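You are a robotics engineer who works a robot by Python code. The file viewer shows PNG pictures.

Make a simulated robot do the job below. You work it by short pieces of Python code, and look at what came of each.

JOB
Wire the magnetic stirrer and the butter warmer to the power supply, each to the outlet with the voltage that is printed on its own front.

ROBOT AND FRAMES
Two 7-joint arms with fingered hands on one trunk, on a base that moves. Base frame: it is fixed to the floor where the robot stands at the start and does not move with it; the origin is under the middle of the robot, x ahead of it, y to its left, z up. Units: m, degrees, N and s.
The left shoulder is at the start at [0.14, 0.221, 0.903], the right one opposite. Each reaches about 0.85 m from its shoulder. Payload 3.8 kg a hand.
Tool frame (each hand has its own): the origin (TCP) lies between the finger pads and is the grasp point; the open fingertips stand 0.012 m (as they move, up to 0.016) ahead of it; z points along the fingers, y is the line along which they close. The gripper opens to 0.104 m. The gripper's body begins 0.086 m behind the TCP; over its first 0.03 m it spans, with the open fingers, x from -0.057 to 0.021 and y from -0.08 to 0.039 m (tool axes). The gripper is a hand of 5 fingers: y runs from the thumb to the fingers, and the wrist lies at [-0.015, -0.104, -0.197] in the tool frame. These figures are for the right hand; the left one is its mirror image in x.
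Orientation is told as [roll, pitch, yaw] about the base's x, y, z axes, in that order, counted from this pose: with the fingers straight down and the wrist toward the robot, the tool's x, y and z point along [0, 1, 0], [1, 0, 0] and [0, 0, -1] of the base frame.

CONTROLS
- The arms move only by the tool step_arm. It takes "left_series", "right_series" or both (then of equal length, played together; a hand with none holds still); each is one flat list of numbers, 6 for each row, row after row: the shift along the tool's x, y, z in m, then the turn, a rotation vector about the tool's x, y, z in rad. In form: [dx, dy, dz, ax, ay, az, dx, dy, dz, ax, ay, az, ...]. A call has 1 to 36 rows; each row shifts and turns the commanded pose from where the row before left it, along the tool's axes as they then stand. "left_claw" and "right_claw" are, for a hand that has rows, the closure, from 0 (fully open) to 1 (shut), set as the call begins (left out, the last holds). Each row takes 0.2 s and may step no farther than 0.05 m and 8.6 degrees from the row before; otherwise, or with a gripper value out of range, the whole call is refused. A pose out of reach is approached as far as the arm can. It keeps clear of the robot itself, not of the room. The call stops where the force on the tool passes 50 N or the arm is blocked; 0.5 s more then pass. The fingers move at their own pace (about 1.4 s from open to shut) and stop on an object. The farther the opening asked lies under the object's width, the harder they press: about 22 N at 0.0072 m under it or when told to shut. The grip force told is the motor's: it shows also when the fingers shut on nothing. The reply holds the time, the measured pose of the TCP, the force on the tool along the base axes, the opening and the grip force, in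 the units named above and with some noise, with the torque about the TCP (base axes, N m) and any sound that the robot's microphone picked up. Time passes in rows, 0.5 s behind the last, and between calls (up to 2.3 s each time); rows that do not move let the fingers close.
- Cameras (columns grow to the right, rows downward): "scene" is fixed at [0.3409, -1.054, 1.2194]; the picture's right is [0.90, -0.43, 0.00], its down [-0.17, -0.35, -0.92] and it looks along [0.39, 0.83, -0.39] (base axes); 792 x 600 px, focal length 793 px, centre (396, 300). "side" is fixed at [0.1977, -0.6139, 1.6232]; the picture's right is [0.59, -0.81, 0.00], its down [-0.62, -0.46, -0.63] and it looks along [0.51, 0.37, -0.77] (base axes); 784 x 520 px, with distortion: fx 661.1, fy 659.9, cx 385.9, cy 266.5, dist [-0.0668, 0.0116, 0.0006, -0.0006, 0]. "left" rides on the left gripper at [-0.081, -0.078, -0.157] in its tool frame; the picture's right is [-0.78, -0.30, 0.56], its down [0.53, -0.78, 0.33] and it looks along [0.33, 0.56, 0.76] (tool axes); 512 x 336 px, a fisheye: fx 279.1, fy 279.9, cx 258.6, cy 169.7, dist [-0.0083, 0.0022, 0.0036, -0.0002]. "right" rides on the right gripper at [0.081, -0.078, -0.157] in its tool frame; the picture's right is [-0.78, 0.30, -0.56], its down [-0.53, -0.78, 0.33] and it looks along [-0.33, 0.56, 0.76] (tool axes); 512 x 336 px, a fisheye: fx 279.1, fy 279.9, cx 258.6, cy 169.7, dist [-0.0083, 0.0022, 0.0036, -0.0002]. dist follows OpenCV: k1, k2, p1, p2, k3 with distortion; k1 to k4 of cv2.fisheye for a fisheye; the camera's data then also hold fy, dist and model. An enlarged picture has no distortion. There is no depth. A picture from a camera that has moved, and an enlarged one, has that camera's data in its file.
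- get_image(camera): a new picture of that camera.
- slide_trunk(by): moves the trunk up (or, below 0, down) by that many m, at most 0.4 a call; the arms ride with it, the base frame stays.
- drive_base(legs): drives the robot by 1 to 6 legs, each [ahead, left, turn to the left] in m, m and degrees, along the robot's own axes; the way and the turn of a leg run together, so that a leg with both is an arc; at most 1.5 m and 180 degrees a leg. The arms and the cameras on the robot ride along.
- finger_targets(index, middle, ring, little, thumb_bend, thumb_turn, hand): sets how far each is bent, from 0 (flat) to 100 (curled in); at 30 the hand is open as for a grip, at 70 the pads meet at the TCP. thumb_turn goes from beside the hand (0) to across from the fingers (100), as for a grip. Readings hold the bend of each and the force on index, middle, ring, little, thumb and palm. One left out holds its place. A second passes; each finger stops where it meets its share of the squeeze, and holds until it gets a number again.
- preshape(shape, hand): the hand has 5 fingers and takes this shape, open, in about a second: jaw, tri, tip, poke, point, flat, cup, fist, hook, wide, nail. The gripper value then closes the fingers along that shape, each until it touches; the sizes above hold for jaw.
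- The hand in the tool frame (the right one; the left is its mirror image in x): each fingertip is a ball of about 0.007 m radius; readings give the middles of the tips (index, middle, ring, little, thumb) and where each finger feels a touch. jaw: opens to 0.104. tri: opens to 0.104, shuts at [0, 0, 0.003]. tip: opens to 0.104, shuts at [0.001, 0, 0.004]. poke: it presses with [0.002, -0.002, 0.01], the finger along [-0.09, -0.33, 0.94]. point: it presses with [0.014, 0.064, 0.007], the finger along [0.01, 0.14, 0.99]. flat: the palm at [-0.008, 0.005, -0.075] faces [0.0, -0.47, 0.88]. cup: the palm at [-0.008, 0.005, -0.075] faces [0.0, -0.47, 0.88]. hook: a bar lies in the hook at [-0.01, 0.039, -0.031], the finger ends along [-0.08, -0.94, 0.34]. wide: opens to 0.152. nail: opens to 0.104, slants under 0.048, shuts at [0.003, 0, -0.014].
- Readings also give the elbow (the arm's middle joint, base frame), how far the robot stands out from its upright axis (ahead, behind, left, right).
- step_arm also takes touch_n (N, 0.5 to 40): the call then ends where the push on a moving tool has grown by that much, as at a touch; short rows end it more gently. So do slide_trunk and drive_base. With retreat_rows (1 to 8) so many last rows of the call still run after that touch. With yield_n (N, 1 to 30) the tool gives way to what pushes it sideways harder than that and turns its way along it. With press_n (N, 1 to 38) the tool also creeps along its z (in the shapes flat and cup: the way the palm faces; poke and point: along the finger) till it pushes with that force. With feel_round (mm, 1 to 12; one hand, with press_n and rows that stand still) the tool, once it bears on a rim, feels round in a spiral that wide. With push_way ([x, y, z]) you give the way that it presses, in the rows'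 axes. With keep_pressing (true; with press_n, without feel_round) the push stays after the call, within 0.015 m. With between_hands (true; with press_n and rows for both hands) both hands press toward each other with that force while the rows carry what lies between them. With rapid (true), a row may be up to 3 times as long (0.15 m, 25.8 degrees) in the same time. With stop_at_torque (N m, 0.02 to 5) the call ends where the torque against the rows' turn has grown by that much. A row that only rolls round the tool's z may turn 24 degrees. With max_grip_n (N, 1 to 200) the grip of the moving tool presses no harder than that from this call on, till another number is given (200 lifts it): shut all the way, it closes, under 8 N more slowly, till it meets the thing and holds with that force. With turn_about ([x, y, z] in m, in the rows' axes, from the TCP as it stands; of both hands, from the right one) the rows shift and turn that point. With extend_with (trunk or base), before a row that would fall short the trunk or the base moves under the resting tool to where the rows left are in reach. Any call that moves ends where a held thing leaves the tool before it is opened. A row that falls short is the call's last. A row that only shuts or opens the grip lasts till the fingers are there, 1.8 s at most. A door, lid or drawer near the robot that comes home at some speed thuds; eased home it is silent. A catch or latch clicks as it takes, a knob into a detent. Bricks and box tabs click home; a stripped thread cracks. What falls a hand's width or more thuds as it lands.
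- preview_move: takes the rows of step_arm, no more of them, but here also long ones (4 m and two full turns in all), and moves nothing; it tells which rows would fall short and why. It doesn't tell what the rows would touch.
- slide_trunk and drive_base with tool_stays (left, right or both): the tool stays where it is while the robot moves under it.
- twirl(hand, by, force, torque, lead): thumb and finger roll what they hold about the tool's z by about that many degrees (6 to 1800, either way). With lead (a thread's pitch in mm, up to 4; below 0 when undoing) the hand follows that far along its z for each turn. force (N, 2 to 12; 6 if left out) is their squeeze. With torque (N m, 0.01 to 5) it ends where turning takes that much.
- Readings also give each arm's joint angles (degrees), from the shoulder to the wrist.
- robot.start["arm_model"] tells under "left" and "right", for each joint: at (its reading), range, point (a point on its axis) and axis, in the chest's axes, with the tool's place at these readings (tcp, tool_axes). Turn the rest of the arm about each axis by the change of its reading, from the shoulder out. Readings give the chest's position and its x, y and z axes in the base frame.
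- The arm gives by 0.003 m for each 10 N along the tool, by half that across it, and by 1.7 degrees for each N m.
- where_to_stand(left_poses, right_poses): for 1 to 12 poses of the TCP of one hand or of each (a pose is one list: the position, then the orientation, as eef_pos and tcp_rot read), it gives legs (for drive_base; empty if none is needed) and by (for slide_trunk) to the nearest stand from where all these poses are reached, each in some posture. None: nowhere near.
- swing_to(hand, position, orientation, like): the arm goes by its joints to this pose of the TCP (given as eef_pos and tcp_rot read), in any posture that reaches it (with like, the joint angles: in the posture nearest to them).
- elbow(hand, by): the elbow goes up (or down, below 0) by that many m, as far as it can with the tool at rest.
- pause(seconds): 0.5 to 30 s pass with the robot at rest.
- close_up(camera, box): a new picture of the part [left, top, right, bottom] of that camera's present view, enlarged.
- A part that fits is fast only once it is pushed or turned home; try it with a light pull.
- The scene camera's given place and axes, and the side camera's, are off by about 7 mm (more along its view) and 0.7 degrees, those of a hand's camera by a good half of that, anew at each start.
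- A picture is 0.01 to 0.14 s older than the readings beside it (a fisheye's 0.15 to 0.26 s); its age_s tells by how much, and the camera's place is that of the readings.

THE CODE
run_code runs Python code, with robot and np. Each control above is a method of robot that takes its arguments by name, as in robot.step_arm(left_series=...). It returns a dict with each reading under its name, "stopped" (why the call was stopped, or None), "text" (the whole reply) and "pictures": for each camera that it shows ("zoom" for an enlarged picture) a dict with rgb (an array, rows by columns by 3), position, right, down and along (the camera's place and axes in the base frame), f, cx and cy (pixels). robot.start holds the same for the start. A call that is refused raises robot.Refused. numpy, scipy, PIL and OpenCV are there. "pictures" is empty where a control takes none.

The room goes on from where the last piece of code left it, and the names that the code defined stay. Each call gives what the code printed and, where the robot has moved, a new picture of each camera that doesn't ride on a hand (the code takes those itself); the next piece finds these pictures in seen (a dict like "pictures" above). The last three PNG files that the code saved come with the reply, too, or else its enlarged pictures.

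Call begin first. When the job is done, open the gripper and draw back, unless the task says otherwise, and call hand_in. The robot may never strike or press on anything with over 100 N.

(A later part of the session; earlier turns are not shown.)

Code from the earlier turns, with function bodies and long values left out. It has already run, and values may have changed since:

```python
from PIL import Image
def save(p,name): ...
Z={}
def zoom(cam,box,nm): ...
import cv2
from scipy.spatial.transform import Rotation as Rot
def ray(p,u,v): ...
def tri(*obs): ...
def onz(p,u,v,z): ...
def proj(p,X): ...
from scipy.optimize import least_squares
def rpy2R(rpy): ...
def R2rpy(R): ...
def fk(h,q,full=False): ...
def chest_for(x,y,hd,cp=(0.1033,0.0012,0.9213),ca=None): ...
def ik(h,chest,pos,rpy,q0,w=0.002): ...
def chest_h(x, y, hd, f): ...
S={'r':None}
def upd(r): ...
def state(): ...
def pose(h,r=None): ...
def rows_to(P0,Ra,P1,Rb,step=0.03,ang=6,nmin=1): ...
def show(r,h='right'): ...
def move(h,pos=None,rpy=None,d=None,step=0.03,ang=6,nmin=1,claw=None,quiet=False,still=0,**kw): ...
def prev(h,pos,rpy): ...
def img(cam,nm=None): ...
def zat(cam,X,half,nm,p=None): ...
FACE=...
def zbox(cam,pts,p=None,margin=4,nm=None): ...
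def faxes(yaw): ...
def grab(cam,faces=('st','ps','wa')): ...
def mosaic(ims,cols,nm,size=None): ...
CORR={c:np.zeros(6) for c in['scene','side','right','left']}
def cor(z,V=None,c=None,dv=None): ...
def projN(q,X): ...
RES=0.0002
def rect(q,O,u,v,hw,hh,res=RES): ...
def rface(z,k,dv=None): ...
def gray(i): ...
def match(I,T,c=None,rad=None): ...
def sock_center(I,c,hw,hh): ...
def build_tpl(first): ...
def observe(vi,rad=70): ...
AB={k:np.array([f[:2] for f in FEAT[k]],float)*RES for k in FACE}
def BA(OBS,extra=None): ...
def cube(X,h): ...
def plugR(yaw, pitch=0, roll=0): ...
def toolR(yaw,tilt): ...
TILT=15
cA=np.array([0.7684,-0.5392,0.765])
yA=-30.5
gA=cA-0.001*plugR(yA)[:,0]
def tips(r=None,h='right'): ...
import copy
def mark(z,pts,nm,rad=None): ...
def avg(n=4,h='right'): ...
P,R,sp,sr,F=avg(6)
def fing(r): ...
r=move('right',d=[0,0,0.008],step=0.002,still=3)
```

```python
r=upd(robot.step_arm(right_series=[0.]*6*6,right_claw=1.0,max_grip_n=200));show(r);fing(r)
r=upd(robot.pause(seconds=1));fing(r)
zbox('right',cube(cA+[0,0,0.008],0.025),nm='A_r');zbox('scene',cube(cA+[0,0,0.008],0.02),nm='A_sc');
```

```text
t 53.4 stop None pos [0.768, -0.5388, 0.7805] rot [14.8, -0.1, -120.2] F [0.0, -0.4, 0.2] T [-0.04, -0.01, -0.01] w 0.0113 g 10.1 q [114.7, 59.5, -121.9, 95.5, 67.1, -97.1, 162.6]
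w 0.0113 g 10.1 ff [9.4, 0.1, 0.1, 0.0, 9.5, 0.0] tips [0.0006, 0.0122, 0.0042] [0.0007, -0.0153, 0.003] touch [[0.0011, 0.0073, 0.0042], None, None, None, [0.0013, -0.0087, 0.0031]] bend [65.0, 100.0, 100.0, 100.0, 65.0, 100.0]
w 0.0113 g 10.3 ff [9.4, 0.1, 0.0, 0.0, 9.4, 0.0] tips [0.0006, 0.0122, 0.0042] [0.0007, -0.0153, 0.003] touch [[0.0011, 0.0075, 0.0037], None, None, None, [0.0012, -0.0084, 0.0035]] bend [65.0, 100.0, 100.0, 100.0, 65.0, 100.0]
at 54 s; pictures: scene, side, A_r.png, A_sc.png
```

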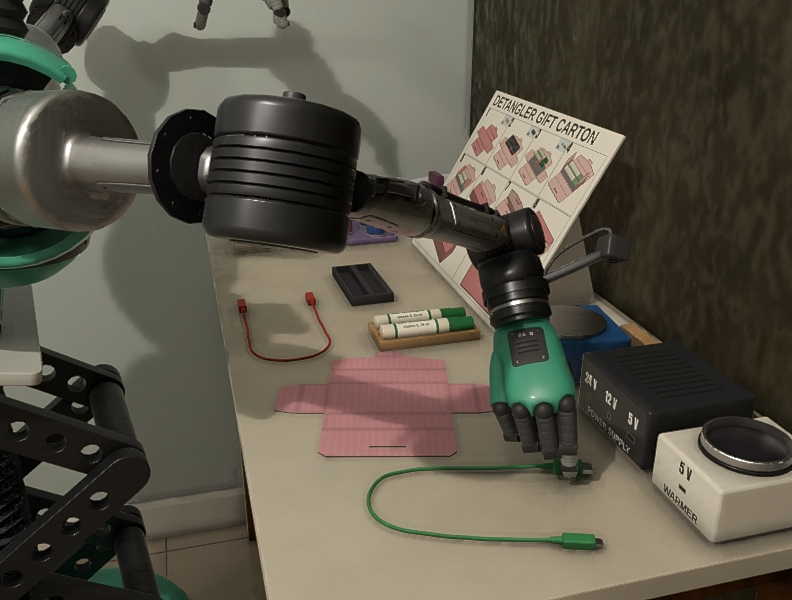

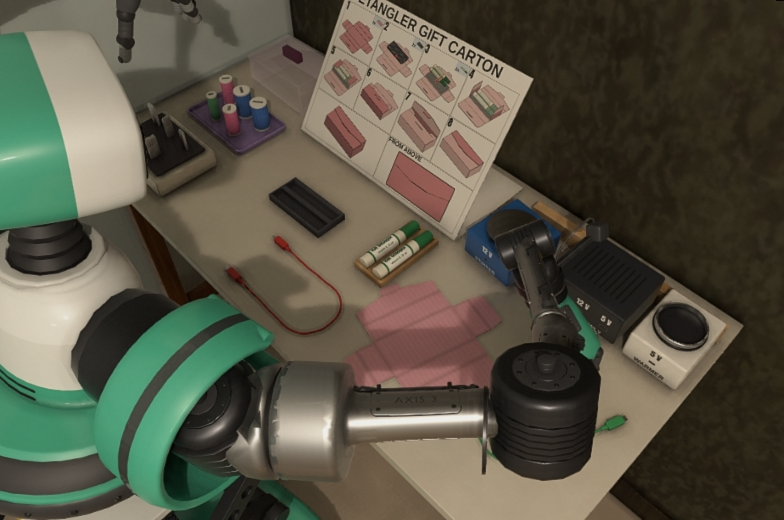

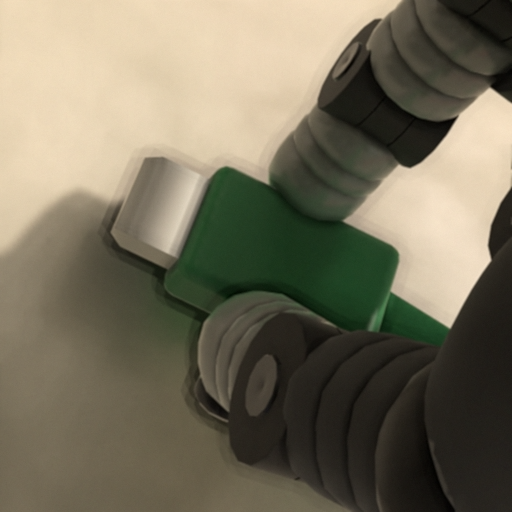

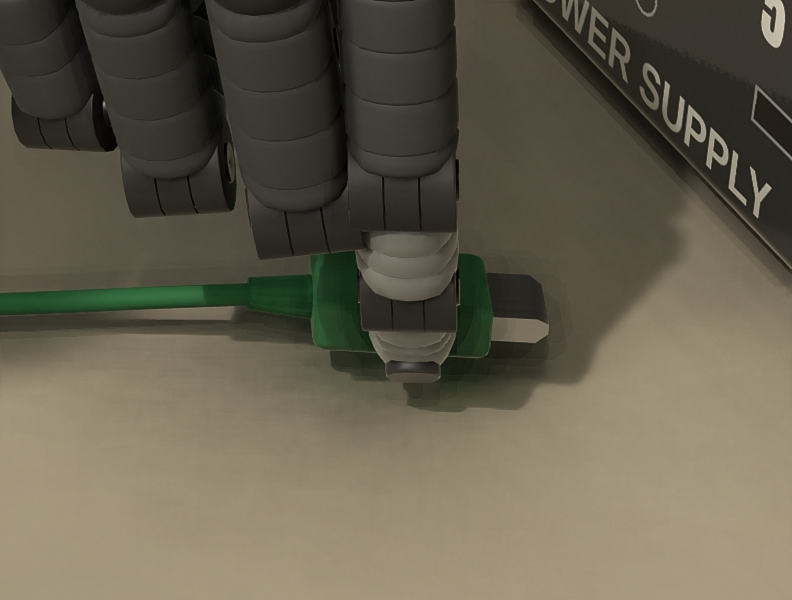

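```python
def sock(k,j=0):
    n,u,v=faxes(FACE[k]['yaw']);return FACE[k]['O']+AB[k][j,0]*u+AB[k][j,1]*v
S5=sock('ps',2);S12=sock('ps',0);SW=sock('wa');SS=sock('st');print(S5,S12,SW,SS)
def fib(n=160):
    i=np.arange(n)+.5;ph=np.arccos(1-2*i/n);th=np.pi*(1+5**.5)*i
    return np.vstack([np.c_[np.cos(th)*np.sin(ph),np.sin(th)*np.sin(ph),np.cos(ph)],np.eye(3),-np.eye(3)])
SPH=fib(120)
SG=np.array([[a,b,c] for a in(-1,1) for b in(-1,1) for c in(-1,1)])
def parts(D):
    # plug frame: origin at the front face of the body, x forward, y right, z down
    L,W,H,rr=D['L'],D['W'],D['H'],D['rr']
    body=(SG*np.array([L/2-rr,W/2-rr,H/2-rr]))[:,None,:]+SPH[None]*rr+np.array([-L/2,0,0])
    body=body.reshape(-1,3)
    l,w,h,c,cz=D['l'],D['w'],D['h'],D['c'],D['cz']
    th=np.linspace(0,2*np.pi,24,endpoint=False);ci=np.c_[0*th,np.cos(th),np.sin(th)]
    if D.get('round'):
        met=np.vstack([ci*w/2,ci*w/2+[l-c,0,0],ci*(w/2-cz)+[l,0,0]])
    else:
        met=np.array([[x,sy*w/2,sz*z] for x,z in[(0,h/2),(l-c,h/2),(l,h/2-cz)] for sy in(-1,1) for sz in(-1,1)])
    rel=np.vstack([ci*D['r1']+[-L,0,0],ci*D['r2']+[-L-D['lr'],0,0]])
    return [body,met,rel]
DA=dict(L=0.027,W=0.016,H=0.010,rr=0.0015,l=0.009,w=0.012,h=0.0045,c=0.002,cz=0.0012,r1=0.0033,r2=0.0024,lr=0.010)
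def hulls(q,D,P,R):
    out=[]
    for X in parts(D):
        uv=projN(q,P+X@R.T);idx=cv2.convexHull(uv.astype(np.float32),returnPoints=False)[:,0];out.append((idx,uv[idx]))
    return out
def overlay(q,D,P,R,nm=None,pts=None,scale=1):
    I=np.asarray(q['rgb']).astype(np.uint8).copy()
    for idx,uv in hulls(q,D,P,R): cv2.polylines(I,[((uv+OFF)*16).astype(np.int32)],True,(255,0,255),1,cv2.LINE_AA,4)
    if pts is not None:
        for p_ in pts: cv2.circle(I,(int(round(p_[0])),int(round(p_[1]))),1,(255,255,0),-1)
    if nm: Image.fromarray(I).save(nm+'.png')
    return I
OFF=0.0
def fingermask(q,T,Rt):
    # rough occluders: capsules going up the fingers from both tips
    M=np.zeros(q['rgb'].shape[:2],np.uint8)
    for t,sg in((T[0],1),(T[4],-1)):
        for s in np.linspace(0,0.05,12):
            X=t+Rt@np.array([0,sg*min(s*0.75,0.02),-s*0.8]);uv=projN(q,X);dist=(X-q['position'])@q['along']
            if sg*(Rt[:,1]@(q['position']-t))<0 and s<1: 
                if q['cam'] in('scene',): continue
            cv2.circle(M,(int(uv[0]),int(uv[1])),int((0.0085+min(s,0.01)*0.25)*q['f']/dist),1,-1)
    return M
from scipy.ndimage import map_coordinates
def edgeobs(q,D,P,R,mask,win):
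    I=cv2.GaussianBlur(np.asarray(q['rgb']).astype(np.float32),(0,0),1.0)
    I=np.dstack([I.mean(2)*0.8,(I[...,1]-I[...,0])*1.5,(I[...,2]-I[...,0])*0.5])
    H=hulls(q,D,P,R);mm=((P-q['position'])@q['along'])/q['f'];out=[];w=max(2,win/mm);hh,ww=I.shape[:2]
    for pi,(idx,uv) in enumerate(H):
        cen=uv.mean(0)
        for a in range(len(idx)):
            b=(a+1)%len(idx);d=uv[b]-uv[a];Ln=np.linalg.norm(d)
            if Ln*mm<0.0009:continue
            nrm=np.array([d[1],-d[0]])/Ln
            if nrm@(uv[a]-cen)<0:nrm=-nrm
            n=max(1,int(Ln*mm/0.0006))
            for t in (np.arange(n)+.5)/n:
                p_=uv[a]+t*d
                if not(8<p_[0]<ww-8 and 8<p_[1]<hh-8):continue
                if mask is not None and mask[int(p_[1]),int(p_[0])]:continue
                if any(cv2.pointPolygonTest(H[j][1].astype(np.float32),(float(p_[0]),float(p_[1])),True)>-0.0004/mm for j in range(len(H)) if j!=pi):continue
                s=np.arange(-w-1,w+1.01,0.5);xy=p_[None]+s[:,None]*nrm
                pr=np.stack([map_coordinates(I[...,c_],[xy[:,1],xy[:,0]],order=1,mode='nearest') for c_ in range(3)],1)
                gr=(pr[4:]-pr[:-4])/2
                gm=np.linalg.norm(gr,axis=1) if pi==1 else np.abs(gr[:,1])
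                gm2=gm*np.exp(-0.5*(s[2:-2]/w)**2);k=gm2.argmax()
                if gm[k]<2.5 or k in(0,len(gm)-1):continue
                out.append((pi,idx[a],idx[b],p_+s[2+k]*nrm,mm))
    return out
def fitplug(qs,D,P,R,masks=None,free=(),wins=(0.0016,0.001,0.0006,0.0005),prior=(0.003,6),flat=False):
    D=dict(D);P0,R0_=P.copy(),R.copy();masks=masks or [None]*len(qs);x=np.zeros(6+len(free));D0=dict(D)
    def un(x):
        DD=dict(D0)
        for i,k in enumerate(free):DD[k]=D0[k]+x[6+i]
        return DD,P0+x[:3],R0_@Rot.from_rotvec(x[3:6]).as_matrix()
    for win in wins:
        D,P,R=un(x);E=[edgeobs(q,D,P,R,m,win) for q,m in zip(qs,masks)]
        def res(x):
            D,P,R=un(x);pt=parts(D);out=[]
            for q,e in zip(qs,E):
                if not e: continue
                A=projN(q,P+np.array([pt[o[0]][o[1]] for o in e])@R.T);B=projN(q,P+np.array([pt[o[0]][o[2]] for o in e])@R.T)
                p_=np.array([o[3] for o in e]);d=B-A;d/=np.linalg.norm(d,axis=1)[:,None]
                out.append(((p_-A)[:,0]*d[:,1]-(p_-A)[:,1]*d[:,0])*e[0][4]/0.00015)
            pr=np.radians([0.2,0.2,prior[1]] if flat else [prior[1]]*3)
            return np.concatenate(out+[x[:3]/prior[0],x[3:6]/pr,x[6:]/0.001])
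        s=least_squares(res,x,x_scale=np.r_[[0.001]*3,[0.05]*3,[0.001]*len(free)],loss='cauchy',f_scale=1.0,max_nfev=30);x=s.x
    D,P,R=un(x);return D,P,R,E,float(np.median(np.abs(s.fun)))*0.15
def ypr(R):
    y,p_,r_=Rot.from_matrix(R@np.diag([1,-1,-1.])).as_euler('ZYX',degrees=True);return np.array([y,-p_,r_])
# plug in the tool frame, first guess from the grasp
Pg=np.array([0.7678,-0.5393,0.772]);Rg=rpy2R([14.8,-0.1,-120.2])
Rp=plugR(yA);Pp=cA+Rp[:,0]*0.0137
HOLD={'P':Rg.T@(Pp-Pg),'R':Rg.T@Rp,'D':DA}
def plugpose():
    P,R=pose('right');return P+R@HOLD['P'],R@HOLD['R']
def place(Pp,Rp,**kw):
    Rt=Rp@HOLD['R'].T;return move('right',Pp-Rt@HOLD['P'],Rt,**kw)
move('right',d=[0,0,0.015],step=0.005,quiet=True)
n5=faxes(FACE['ps']['yaw'])[0]
r=place(S5-n5*0.03,plugR(FACE['ps']['yaw']),step=0.006,ang=2.5,still=3);fing(r)
def look(cams=('right','scene'),free=(),upd_hold=True,half=0.024,**kw):
    state();P,R=plugpose();c=P-R[:,0]*0.008
    qs=[cor(zbox(cm,cube(c,half))) for cm in cams];T=tips();Pt,Rt=pose('right')
    ms=[fingermask(q,T,Rt) for q in qs]
    D,P,R,E,e=fitplug(qs,HOLD['D'],P,R,ms,free,**kw)
    if upd_hold:HOLD.update(P=Rt.T@(P-Pt),R=Rt.T@R,D=D)
    for q,ee in zip(qs,E):overlay(q,D,P,R,'o_'+q['cam'],[o[3] for o in ee])
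    print('plug front',P,'ypr',ypr(R).round(1),'err',round(e,3),'n',[len(x) for x in E],'inhand',(Rt.T@(P-Pt)*1000).round(1))
    if free:print({k:round(D[k]*1000,2) for k in free})
    S['qs']=qs
    return P,R
P,R=look(free=('L','W','H','l','w','h','c','cz','r1','r2'))
```

```text
[ 0.8412 -0.5438  0.7881] [ 0.8487 -0.501   0.7881] [ 0.8261 -0.6297  0.7882] [ 0.852  -0.3277  0.7881]
t 58.1 stop None pos [0.8006, -0.5381, 0.7951] rot [15.1, -0.5, -100.0] F [-0.7, -0.3, -0.2] T [-0.01, 0.0, 0.01] w 0.011 g 9.5 q [116.8, 62.9, -121.5, 98.9, 57.6, -89.4, 145.5]
w 0.011 g 9.5 ff [9.2, 0.0, 0.0, 0.1, 9.2, 0.1] tips [0.0006, 0.0122, 0.0042] [-0.0004, -0.0155, 0.0034] touch [[0.0016, 0.0073, 0.0039], None, None, None, [-0.0001, -0.0095, 0.0037]] bend [66.0, 100.0, 100.0, 100.0, 65.0, 100.0]
plug front [ 0.813  -0.5393  0.7886] ypr [-8.9  0.8  0.3] err 0.02 n [79, 57] inhand [10.4 -0.9  9.6]
{'L': np.float64(26.18), 'W': np.float64(16.68), 'H': np.float64(9.55), 'l': np.float64(9.29), 'w': np.float64(12.08), 'h': np.float64(4.51), 'c': np.float64(1.86), 'cz': np.float64(1.72), 'r1': np.float64(3.56), 'r2': np.float64(2.58)}
at 59 s; pictures: scene, side, o_right.png, o_scene.png
```

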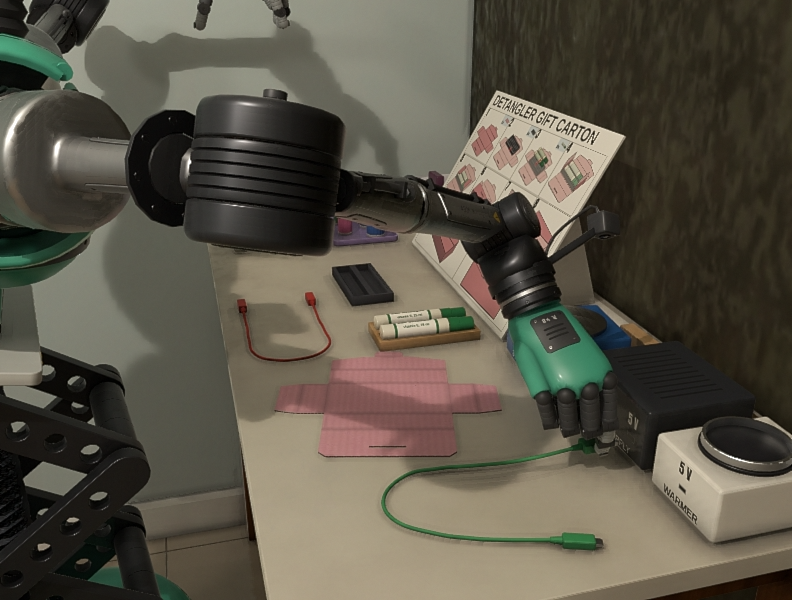

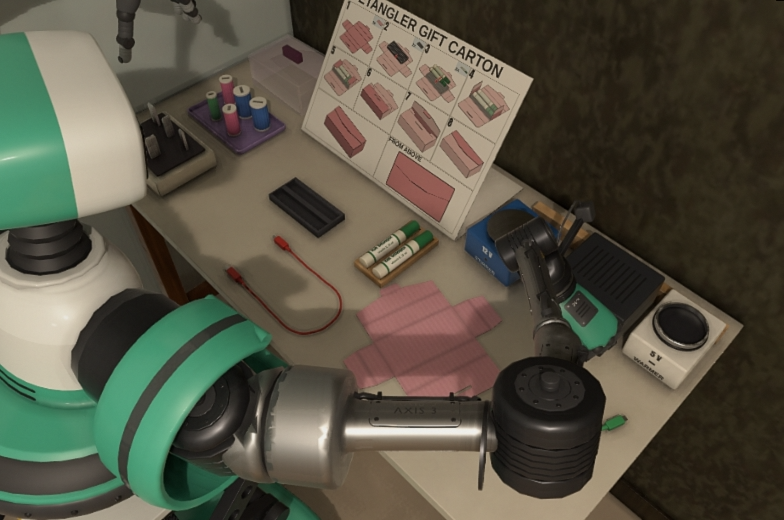

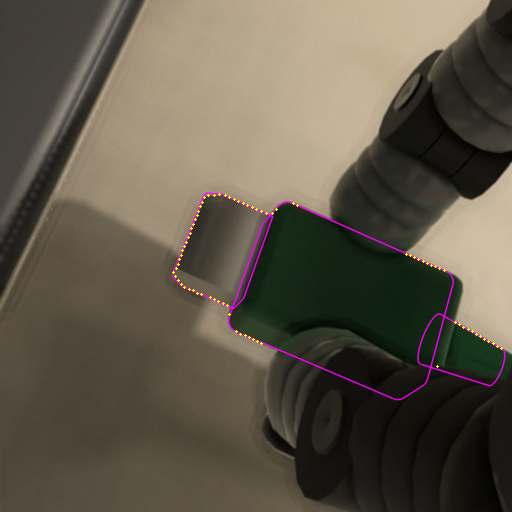

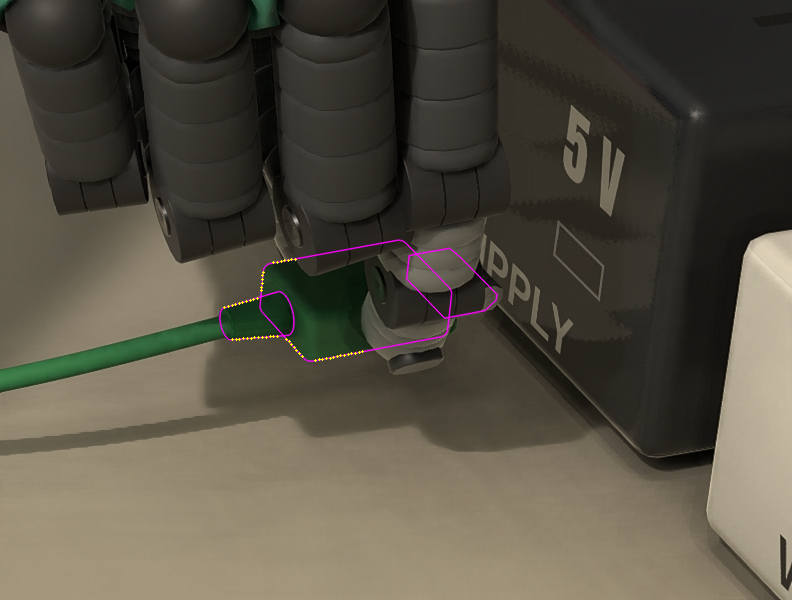

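```python
Pg=np.array([0.768,-0.5388,0.7805]);Rg=rpy2R([14.8,-0.1,-120.2]);Tg=Pg+np.array([[0.0006,0.0122,0.0042]]*4+[[0.0007,-0.0153,0.003]])@Rg.T
qs=[cor(Z['A_r']),cor(Z['A_sc'])];ms=[fingermask(q,Tg,Rg) for q in qs]
D=dict(HOLD['D']);D['L']=0.028
D,P,R,E,e=fitplug(qs,D,Pg+Rg@HOLD['P'],Rg@HOLD['R'],ms,('L','W','H','l','w','h','c','cz','r1','r2','rr'),wins=(0.0016,0.001,0.001,0.0006,0.0005))
print(P,ypr(R),e,{k:round(float(v)*1000,2) for k,v in D.items()},Rg.T@(P-Pg))
mosaic([overlay(q,D,P,R,None,[o[3] for o in ee]) for q,ee in zip(qs,E)],2,'m')
DA=D;HOLD.update(D=D,P=Rg.T@(P-Pg),R=Rg.T@R)
P,R=look()
```

```text
[ 0.7795 -0.5462  0.7726] [-31.2668   0.4614   1.3276] 0.025317531165664216 {'L': 27.85, 'W': 16.89, 'H': 9.41, 'rr': 1.75, 'l': 9.23, 'w': 11.99, 'h': 4.79, 'c': 1.83, 'cz': 2.83, 'r1': 3.41, 'r2': 2.36, 'lr': 10.0} [0.0112 0.0006 0.0111]
plug front [ 0.8131 -0.5393  0.7886] ypr [-8.9  0.9  2.2] err 0.03 n [86, 46] inhand [10.5 -1.   9.6]
at 59 s; pictures: scene, side, m.png, o_right.png, o_scene.png
```

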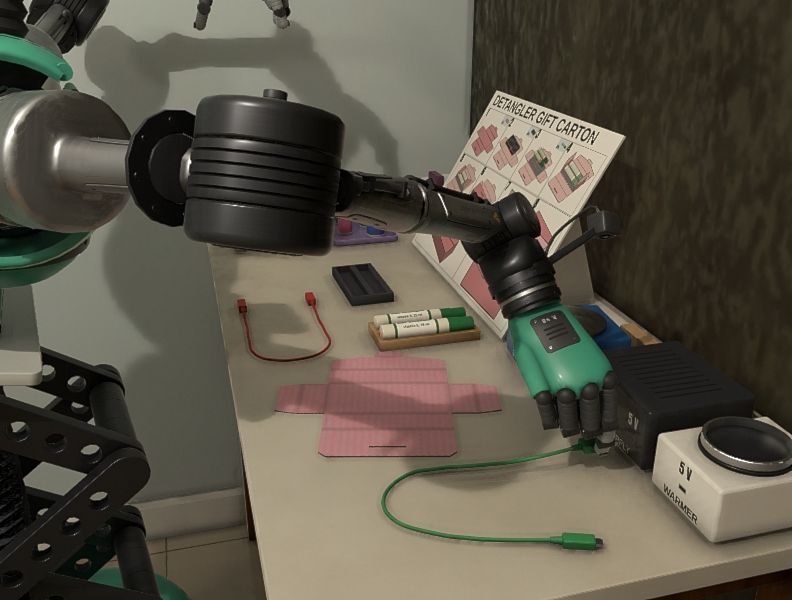

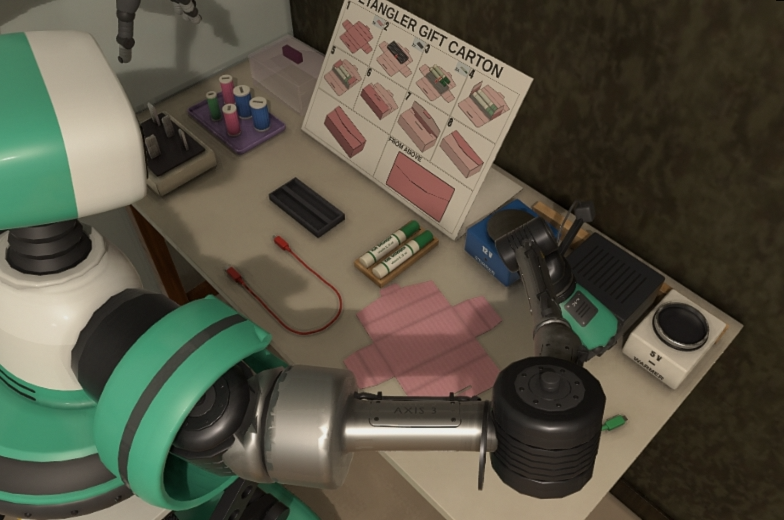

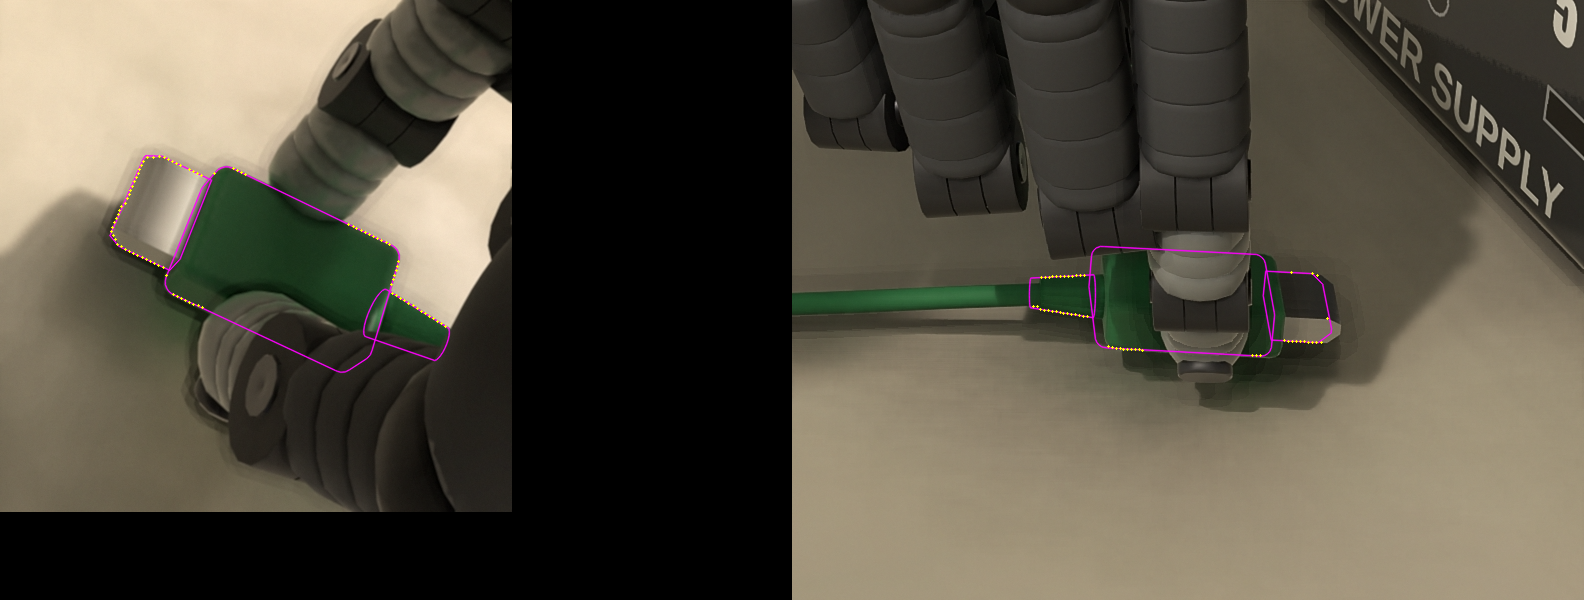

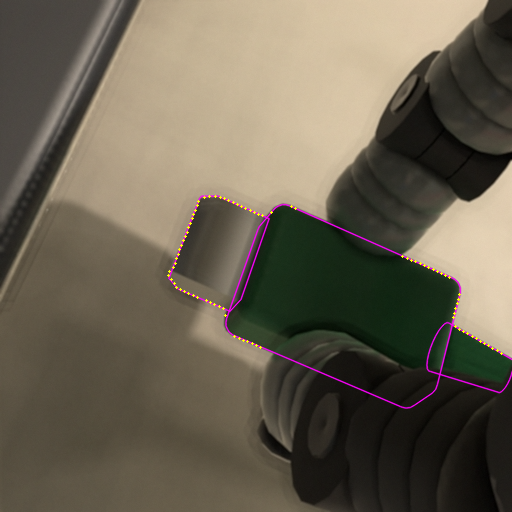

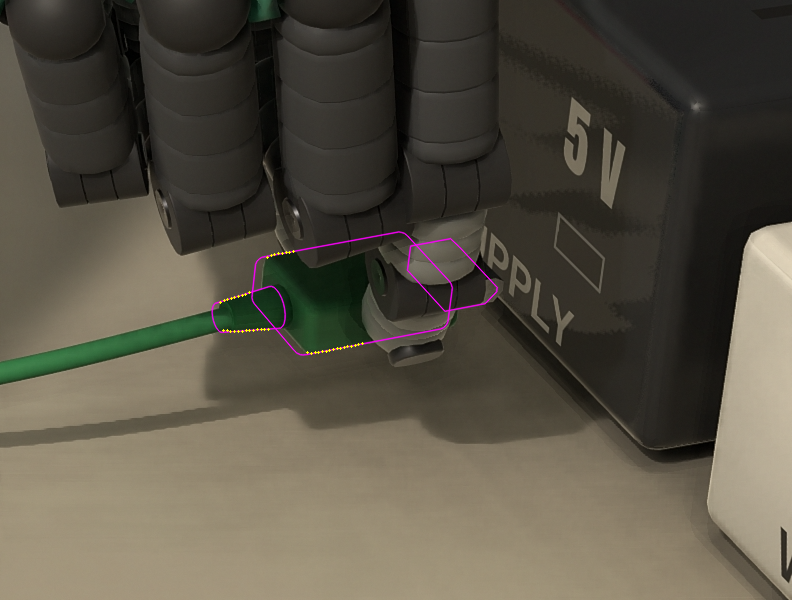

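```python
def rtop(q,O,yaw,z,hw=0.05,hh=0.05,res=RES):
    n,u,v=faxes(yaw);return rect(q,np.array([O[0],O[1],z]),u,-n,hw,hh,res)
qc=cor(Z['c']);qa=cor(Z['a']);Ot=S12+n5*0.045
zs=np.arange(0.824,0.836,0.0005);best=[]
for z_ in zs:
    A=gray(rtop(qc,Ot,-10,z_,0.045,0.03));B=gray(rtop(qa,Ot,-10,z_,0.045,0.03))
    A-=cv2.GaussianBlur(A,(0,0),12);B-=cv2.GaussianBlur(B,(0,0),12);best.append(np.corrcoef(A.ravel(),B.ravel())[0,1])
print(np.c_[zs,best].T);ZTOP=zs[np.argmax(best)]
p=img('right','r')
zr=zbox('right',[Ot+[a,b,ZTOP-Ot[2]] for a in(-0.06,0.0) for b in(-0.08,0.03)],p,nm='t_r')
mosaic([np.clip(rtop(q,Ot,-10,ZTOP,0.08,0.06,0.0003).astype(float)*2,0,255) for q in(qc,qa,cor(zr))],3,'m')
```

```text
[[ 0.824   0.8245  0.825   0.8255  0.826   0.8265  0.827   0.8275  0.828   0.8285  0.829   0.8295  0.83    0.8305  0.831   0.8315  0.832   0.8325  0.833
   0.8335  0.834   0.8345  0.835   0.8355  0.836 ]
 [ 0.4971  0.1379 -0.1327 -0.3565 -0.3727 -0.2266 -0.1459 -0.1723 -0.3078 -0.4409 -0.3029  0.0052  0.3356  0.7622  0.9063  0.5229  0.1188 -0.1882 -0.4307
  -0.3939 -0.2197 -0.1511 -0.1986 -0.3429 -0.3854]]
at 59 s; pictures: r.png, t_r.png, m.png
```

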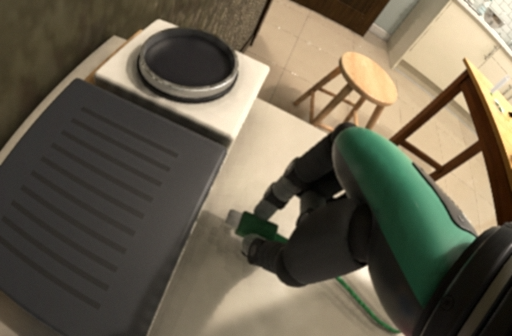

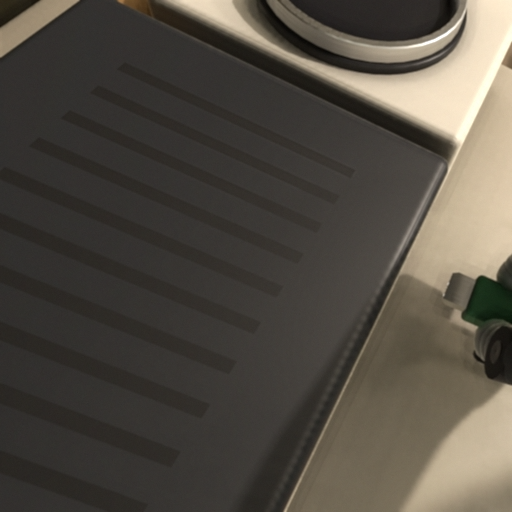

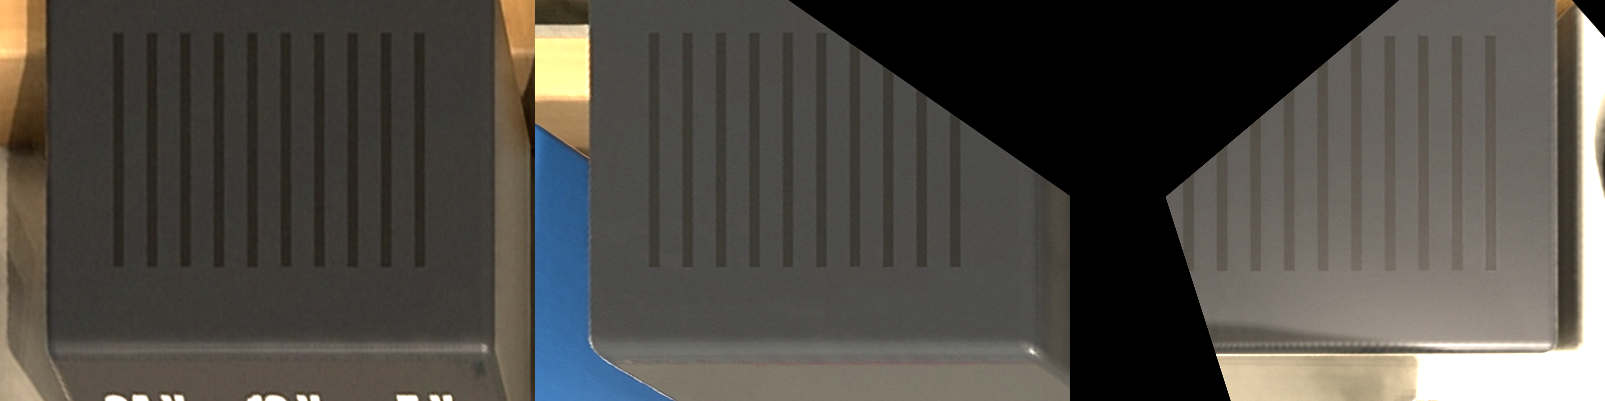

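```python
u5=faxes(FACE['ps']['yaw'])[1]
Rc=np.array([zr['right'],zr['down'],zr['along']]).T
CORR0=copy.deepcopy(CORR)
CORR['right']=CORR0['right']+np.r_[Rc.T@(0.0012*n5-0.0002*u5),0,0,0]
qs=[cor(Z['A_r']),cor(Z['A_sc'])];ms=[fingermask(q,Tg,Rg) for q in qs]
D=dict(DA);D.update(L=0.028,W=0.0165,H=0.0095,h=0.0045,cz=0.0013,rr=0.0015)
D,P,R,E,e=fitplug(qs,D,np.array([0.7795,-0.5462,0.7726])+plugR(-31)[:,0]*0.0013,plugR(-31),ms,('L','W','H','l','w','h','c','r1','r2'),wins=(0.001,0.001,0.0006,0.0005))
print(P,ypr(R),e,{k:round(float(v)*1000,2) for k,v in D.items()},Rg.T@(P-Pg))
mosaic([overlay(q,D,P,R,None,[o[3] for o in ee]) for q,ee in zip(qs,E)],2,'m')
DA=D;HOLD.update(D=D,P=Rg.T@(P-Pg),R=Rg.T@R)
P,R=look()
def rel(P,R,Sx,k):
    n,u,v=faxes(FACE[k]['yaw']);t=P+R[:,0]*HOLD['D']['l']-Sx
    print('tip: in %.2f right %.2f up %.2f mm; dyaw %.1f pitch %.1f roll %.1f'%(t@n*1e3,t@u*1e3,t[2]*1e3,ypr(R)[0]-FACE[k]['yaw'],ypr(R)[1],ypr(R)[2]))
rel(P,R,S5,'ps')
```

```text
[ 0.7809 -0.5468  0.7725] [-31.3865   0.5156  -7.8474] 0.02758432931811814 {'L': 27.65, 'W': 16.45, 'H': 10.99, 'rr': 1.5, 'l': 8.84, 'w': 11.65, 'h': 6.25, 'c': 1.57, 'cz': 1.3, 'r1': 3.54, 'r2': 2.56, 'lr': 10.0} [0.0127 0.0004 0.0116]
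plug front [ 0.8147 -0.5394  0.7888] ypr [-9.6  0.9 -6.9] err 0.042 n [86, 56] inhand [12.  -1.   9.8]
tip: in -18.08 right 0.23 up 0.80 mm; dyaw 0.4 pitch 0.9 roll -6.9
at 60 s; pictures: scene, side, m.png, o_right.png, o_scene.png
```

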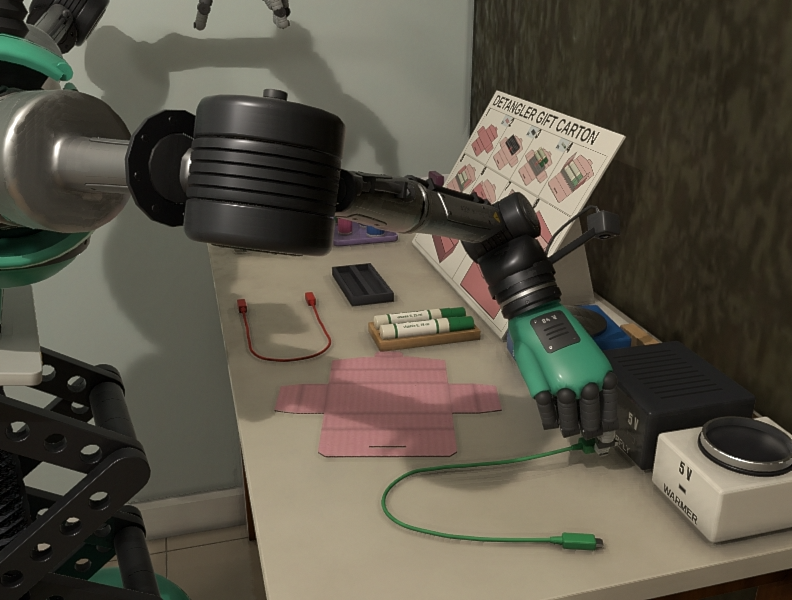

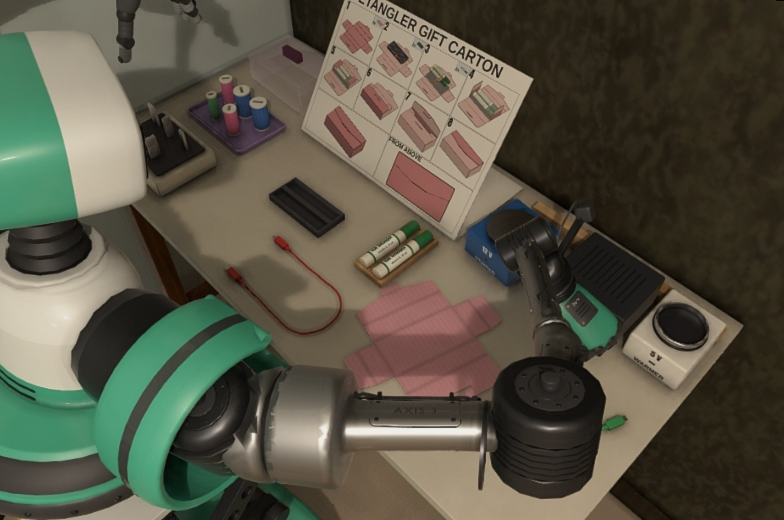

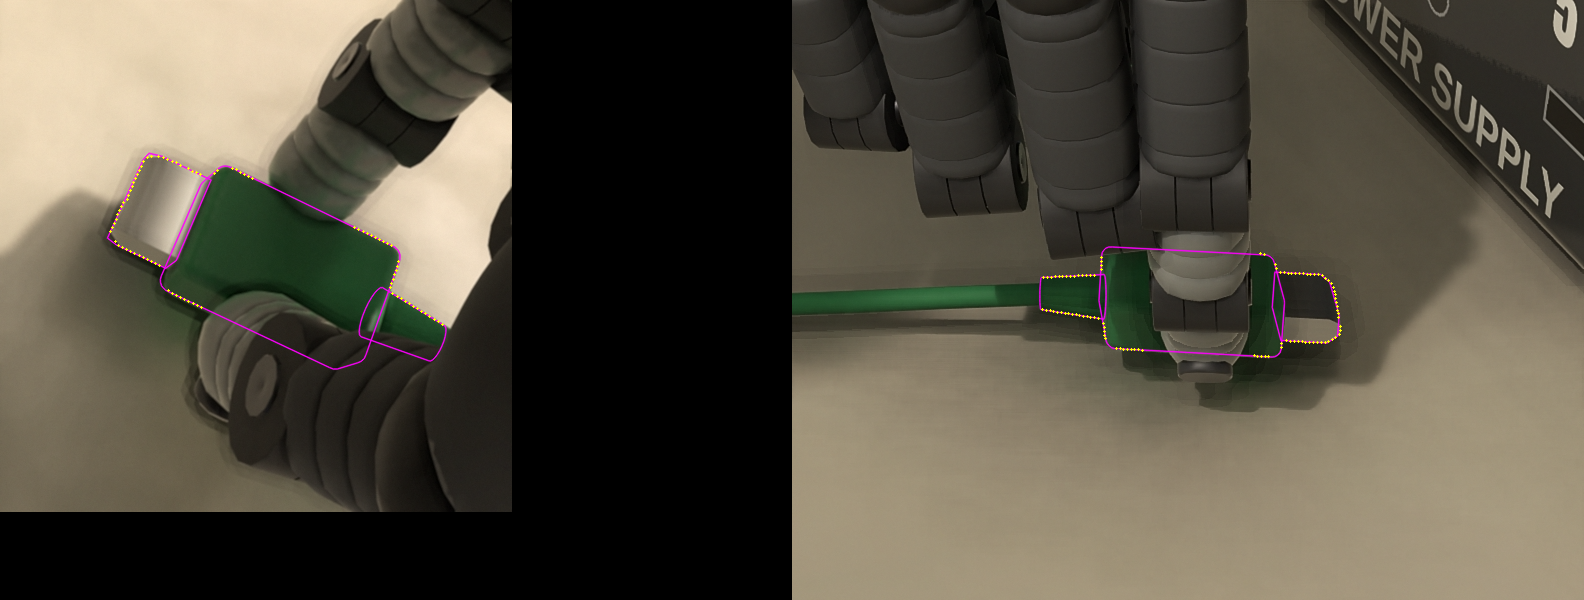

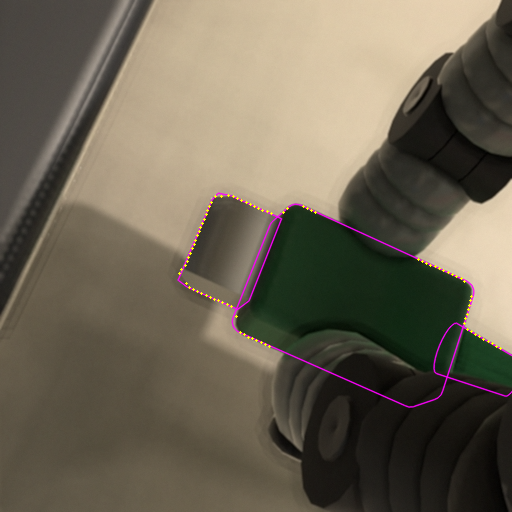

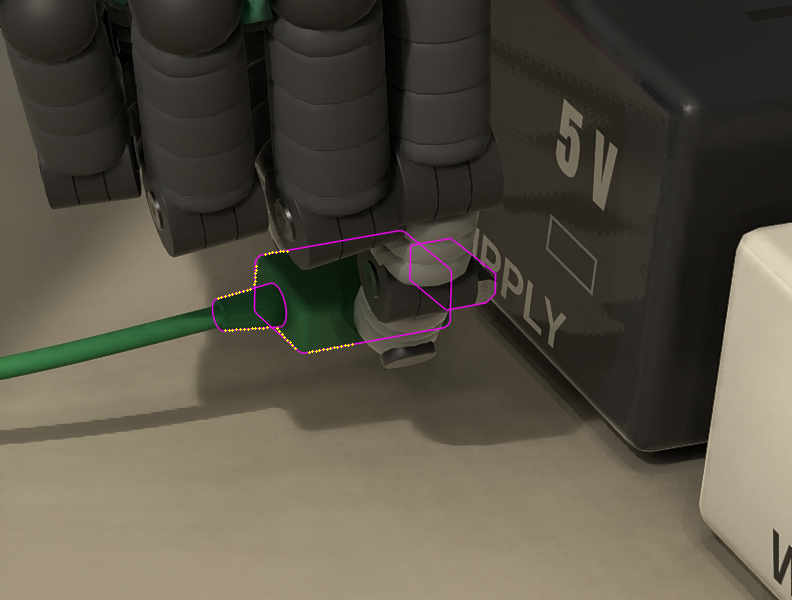

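```python
Z['b']['cam']='scene';qb=cor(Z['b']);Z['gr_si']['cam']='side';gs=cor(Z['gr_si'])
D=dict(DA);D.update(L=0.0277,W=0.0165,H=0.0095,h=0.0045,w=0.012,l=0.009,c=0.0018,cz=0.0012,rr=0.0015)
D1,P,R,E,e=fitplug([qb,gs],D,cA+plugR(yA)[:,0]*0.0138+[0,0,0.0005],plugR(yA),None,('L','W','H','w','h','l'),wins=(0.001,0.001,0.0006,0.0005),flat=True)
print(P,ypr(R),e,{k:round(float(v)*1000,2) for k,v in D1.items()})
m1=[overlay(q,D1,P,R,None,[o[3] for o in ee]) for q,ee in zip([qb,gs],E)]
D.update(H=D1['H'],W=D1['W'],L=D1['L']);DA=D
D,P,R,E,e=fitplug(qs,DA,np.array([0.7809,-0.5468,0.7725]),plugR(-31),ms,(),wins=(0.001,0.0006,0.0005))
print(P,ypr(R),e)
mosaic([cv2.resize(m1[0][150:290,20:230],None,fx=3.6,fy=3.6),cv2.resize(m1[1][40:190,130:340],None,fx=3.6,fy=3.6)]+[overlay(q,D,P,R,None,[o[3] for o in ee]) for q,ee in zip(qs,E)],2,'m')
HOLD.update(D=DA,R=Rg.T@R)
P,R=look();rel(P,R,S5,'ps')
```

```text
[ 0.7806 -0.5454  0.7654] [-30.1783  -0.3089  -0.0277] 0.011775618211256712 {'L': 27.51, 'W': 16.65, 'H': 9.36, 'rr': 1.5, 'l': 9.16, 'w': 11.82, 'h': 4.56, 'c': 1.8, 'cz': 1.2, 'r1': 3.54, 'r2': 2.56, 'lr': 10.0}
[ 0.7809 -0.5469  0.7725] [-31.4204   0.5085   1.6786] 0.04186277330905939
plug front [ 0.8145 -0.5395  0.7888] ypr [-9.8  1.   2.2] err 0.031 n [91, 57] inhand [11.9 -0.8  9.7]
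tip: in -18.05 right 0.40 up 0.85 mm; dyaw 0.1 pitch 1.0 roll 2.2
at 60 s; pictures: scene, side, m.png, o_right.png, o_scene.png
```

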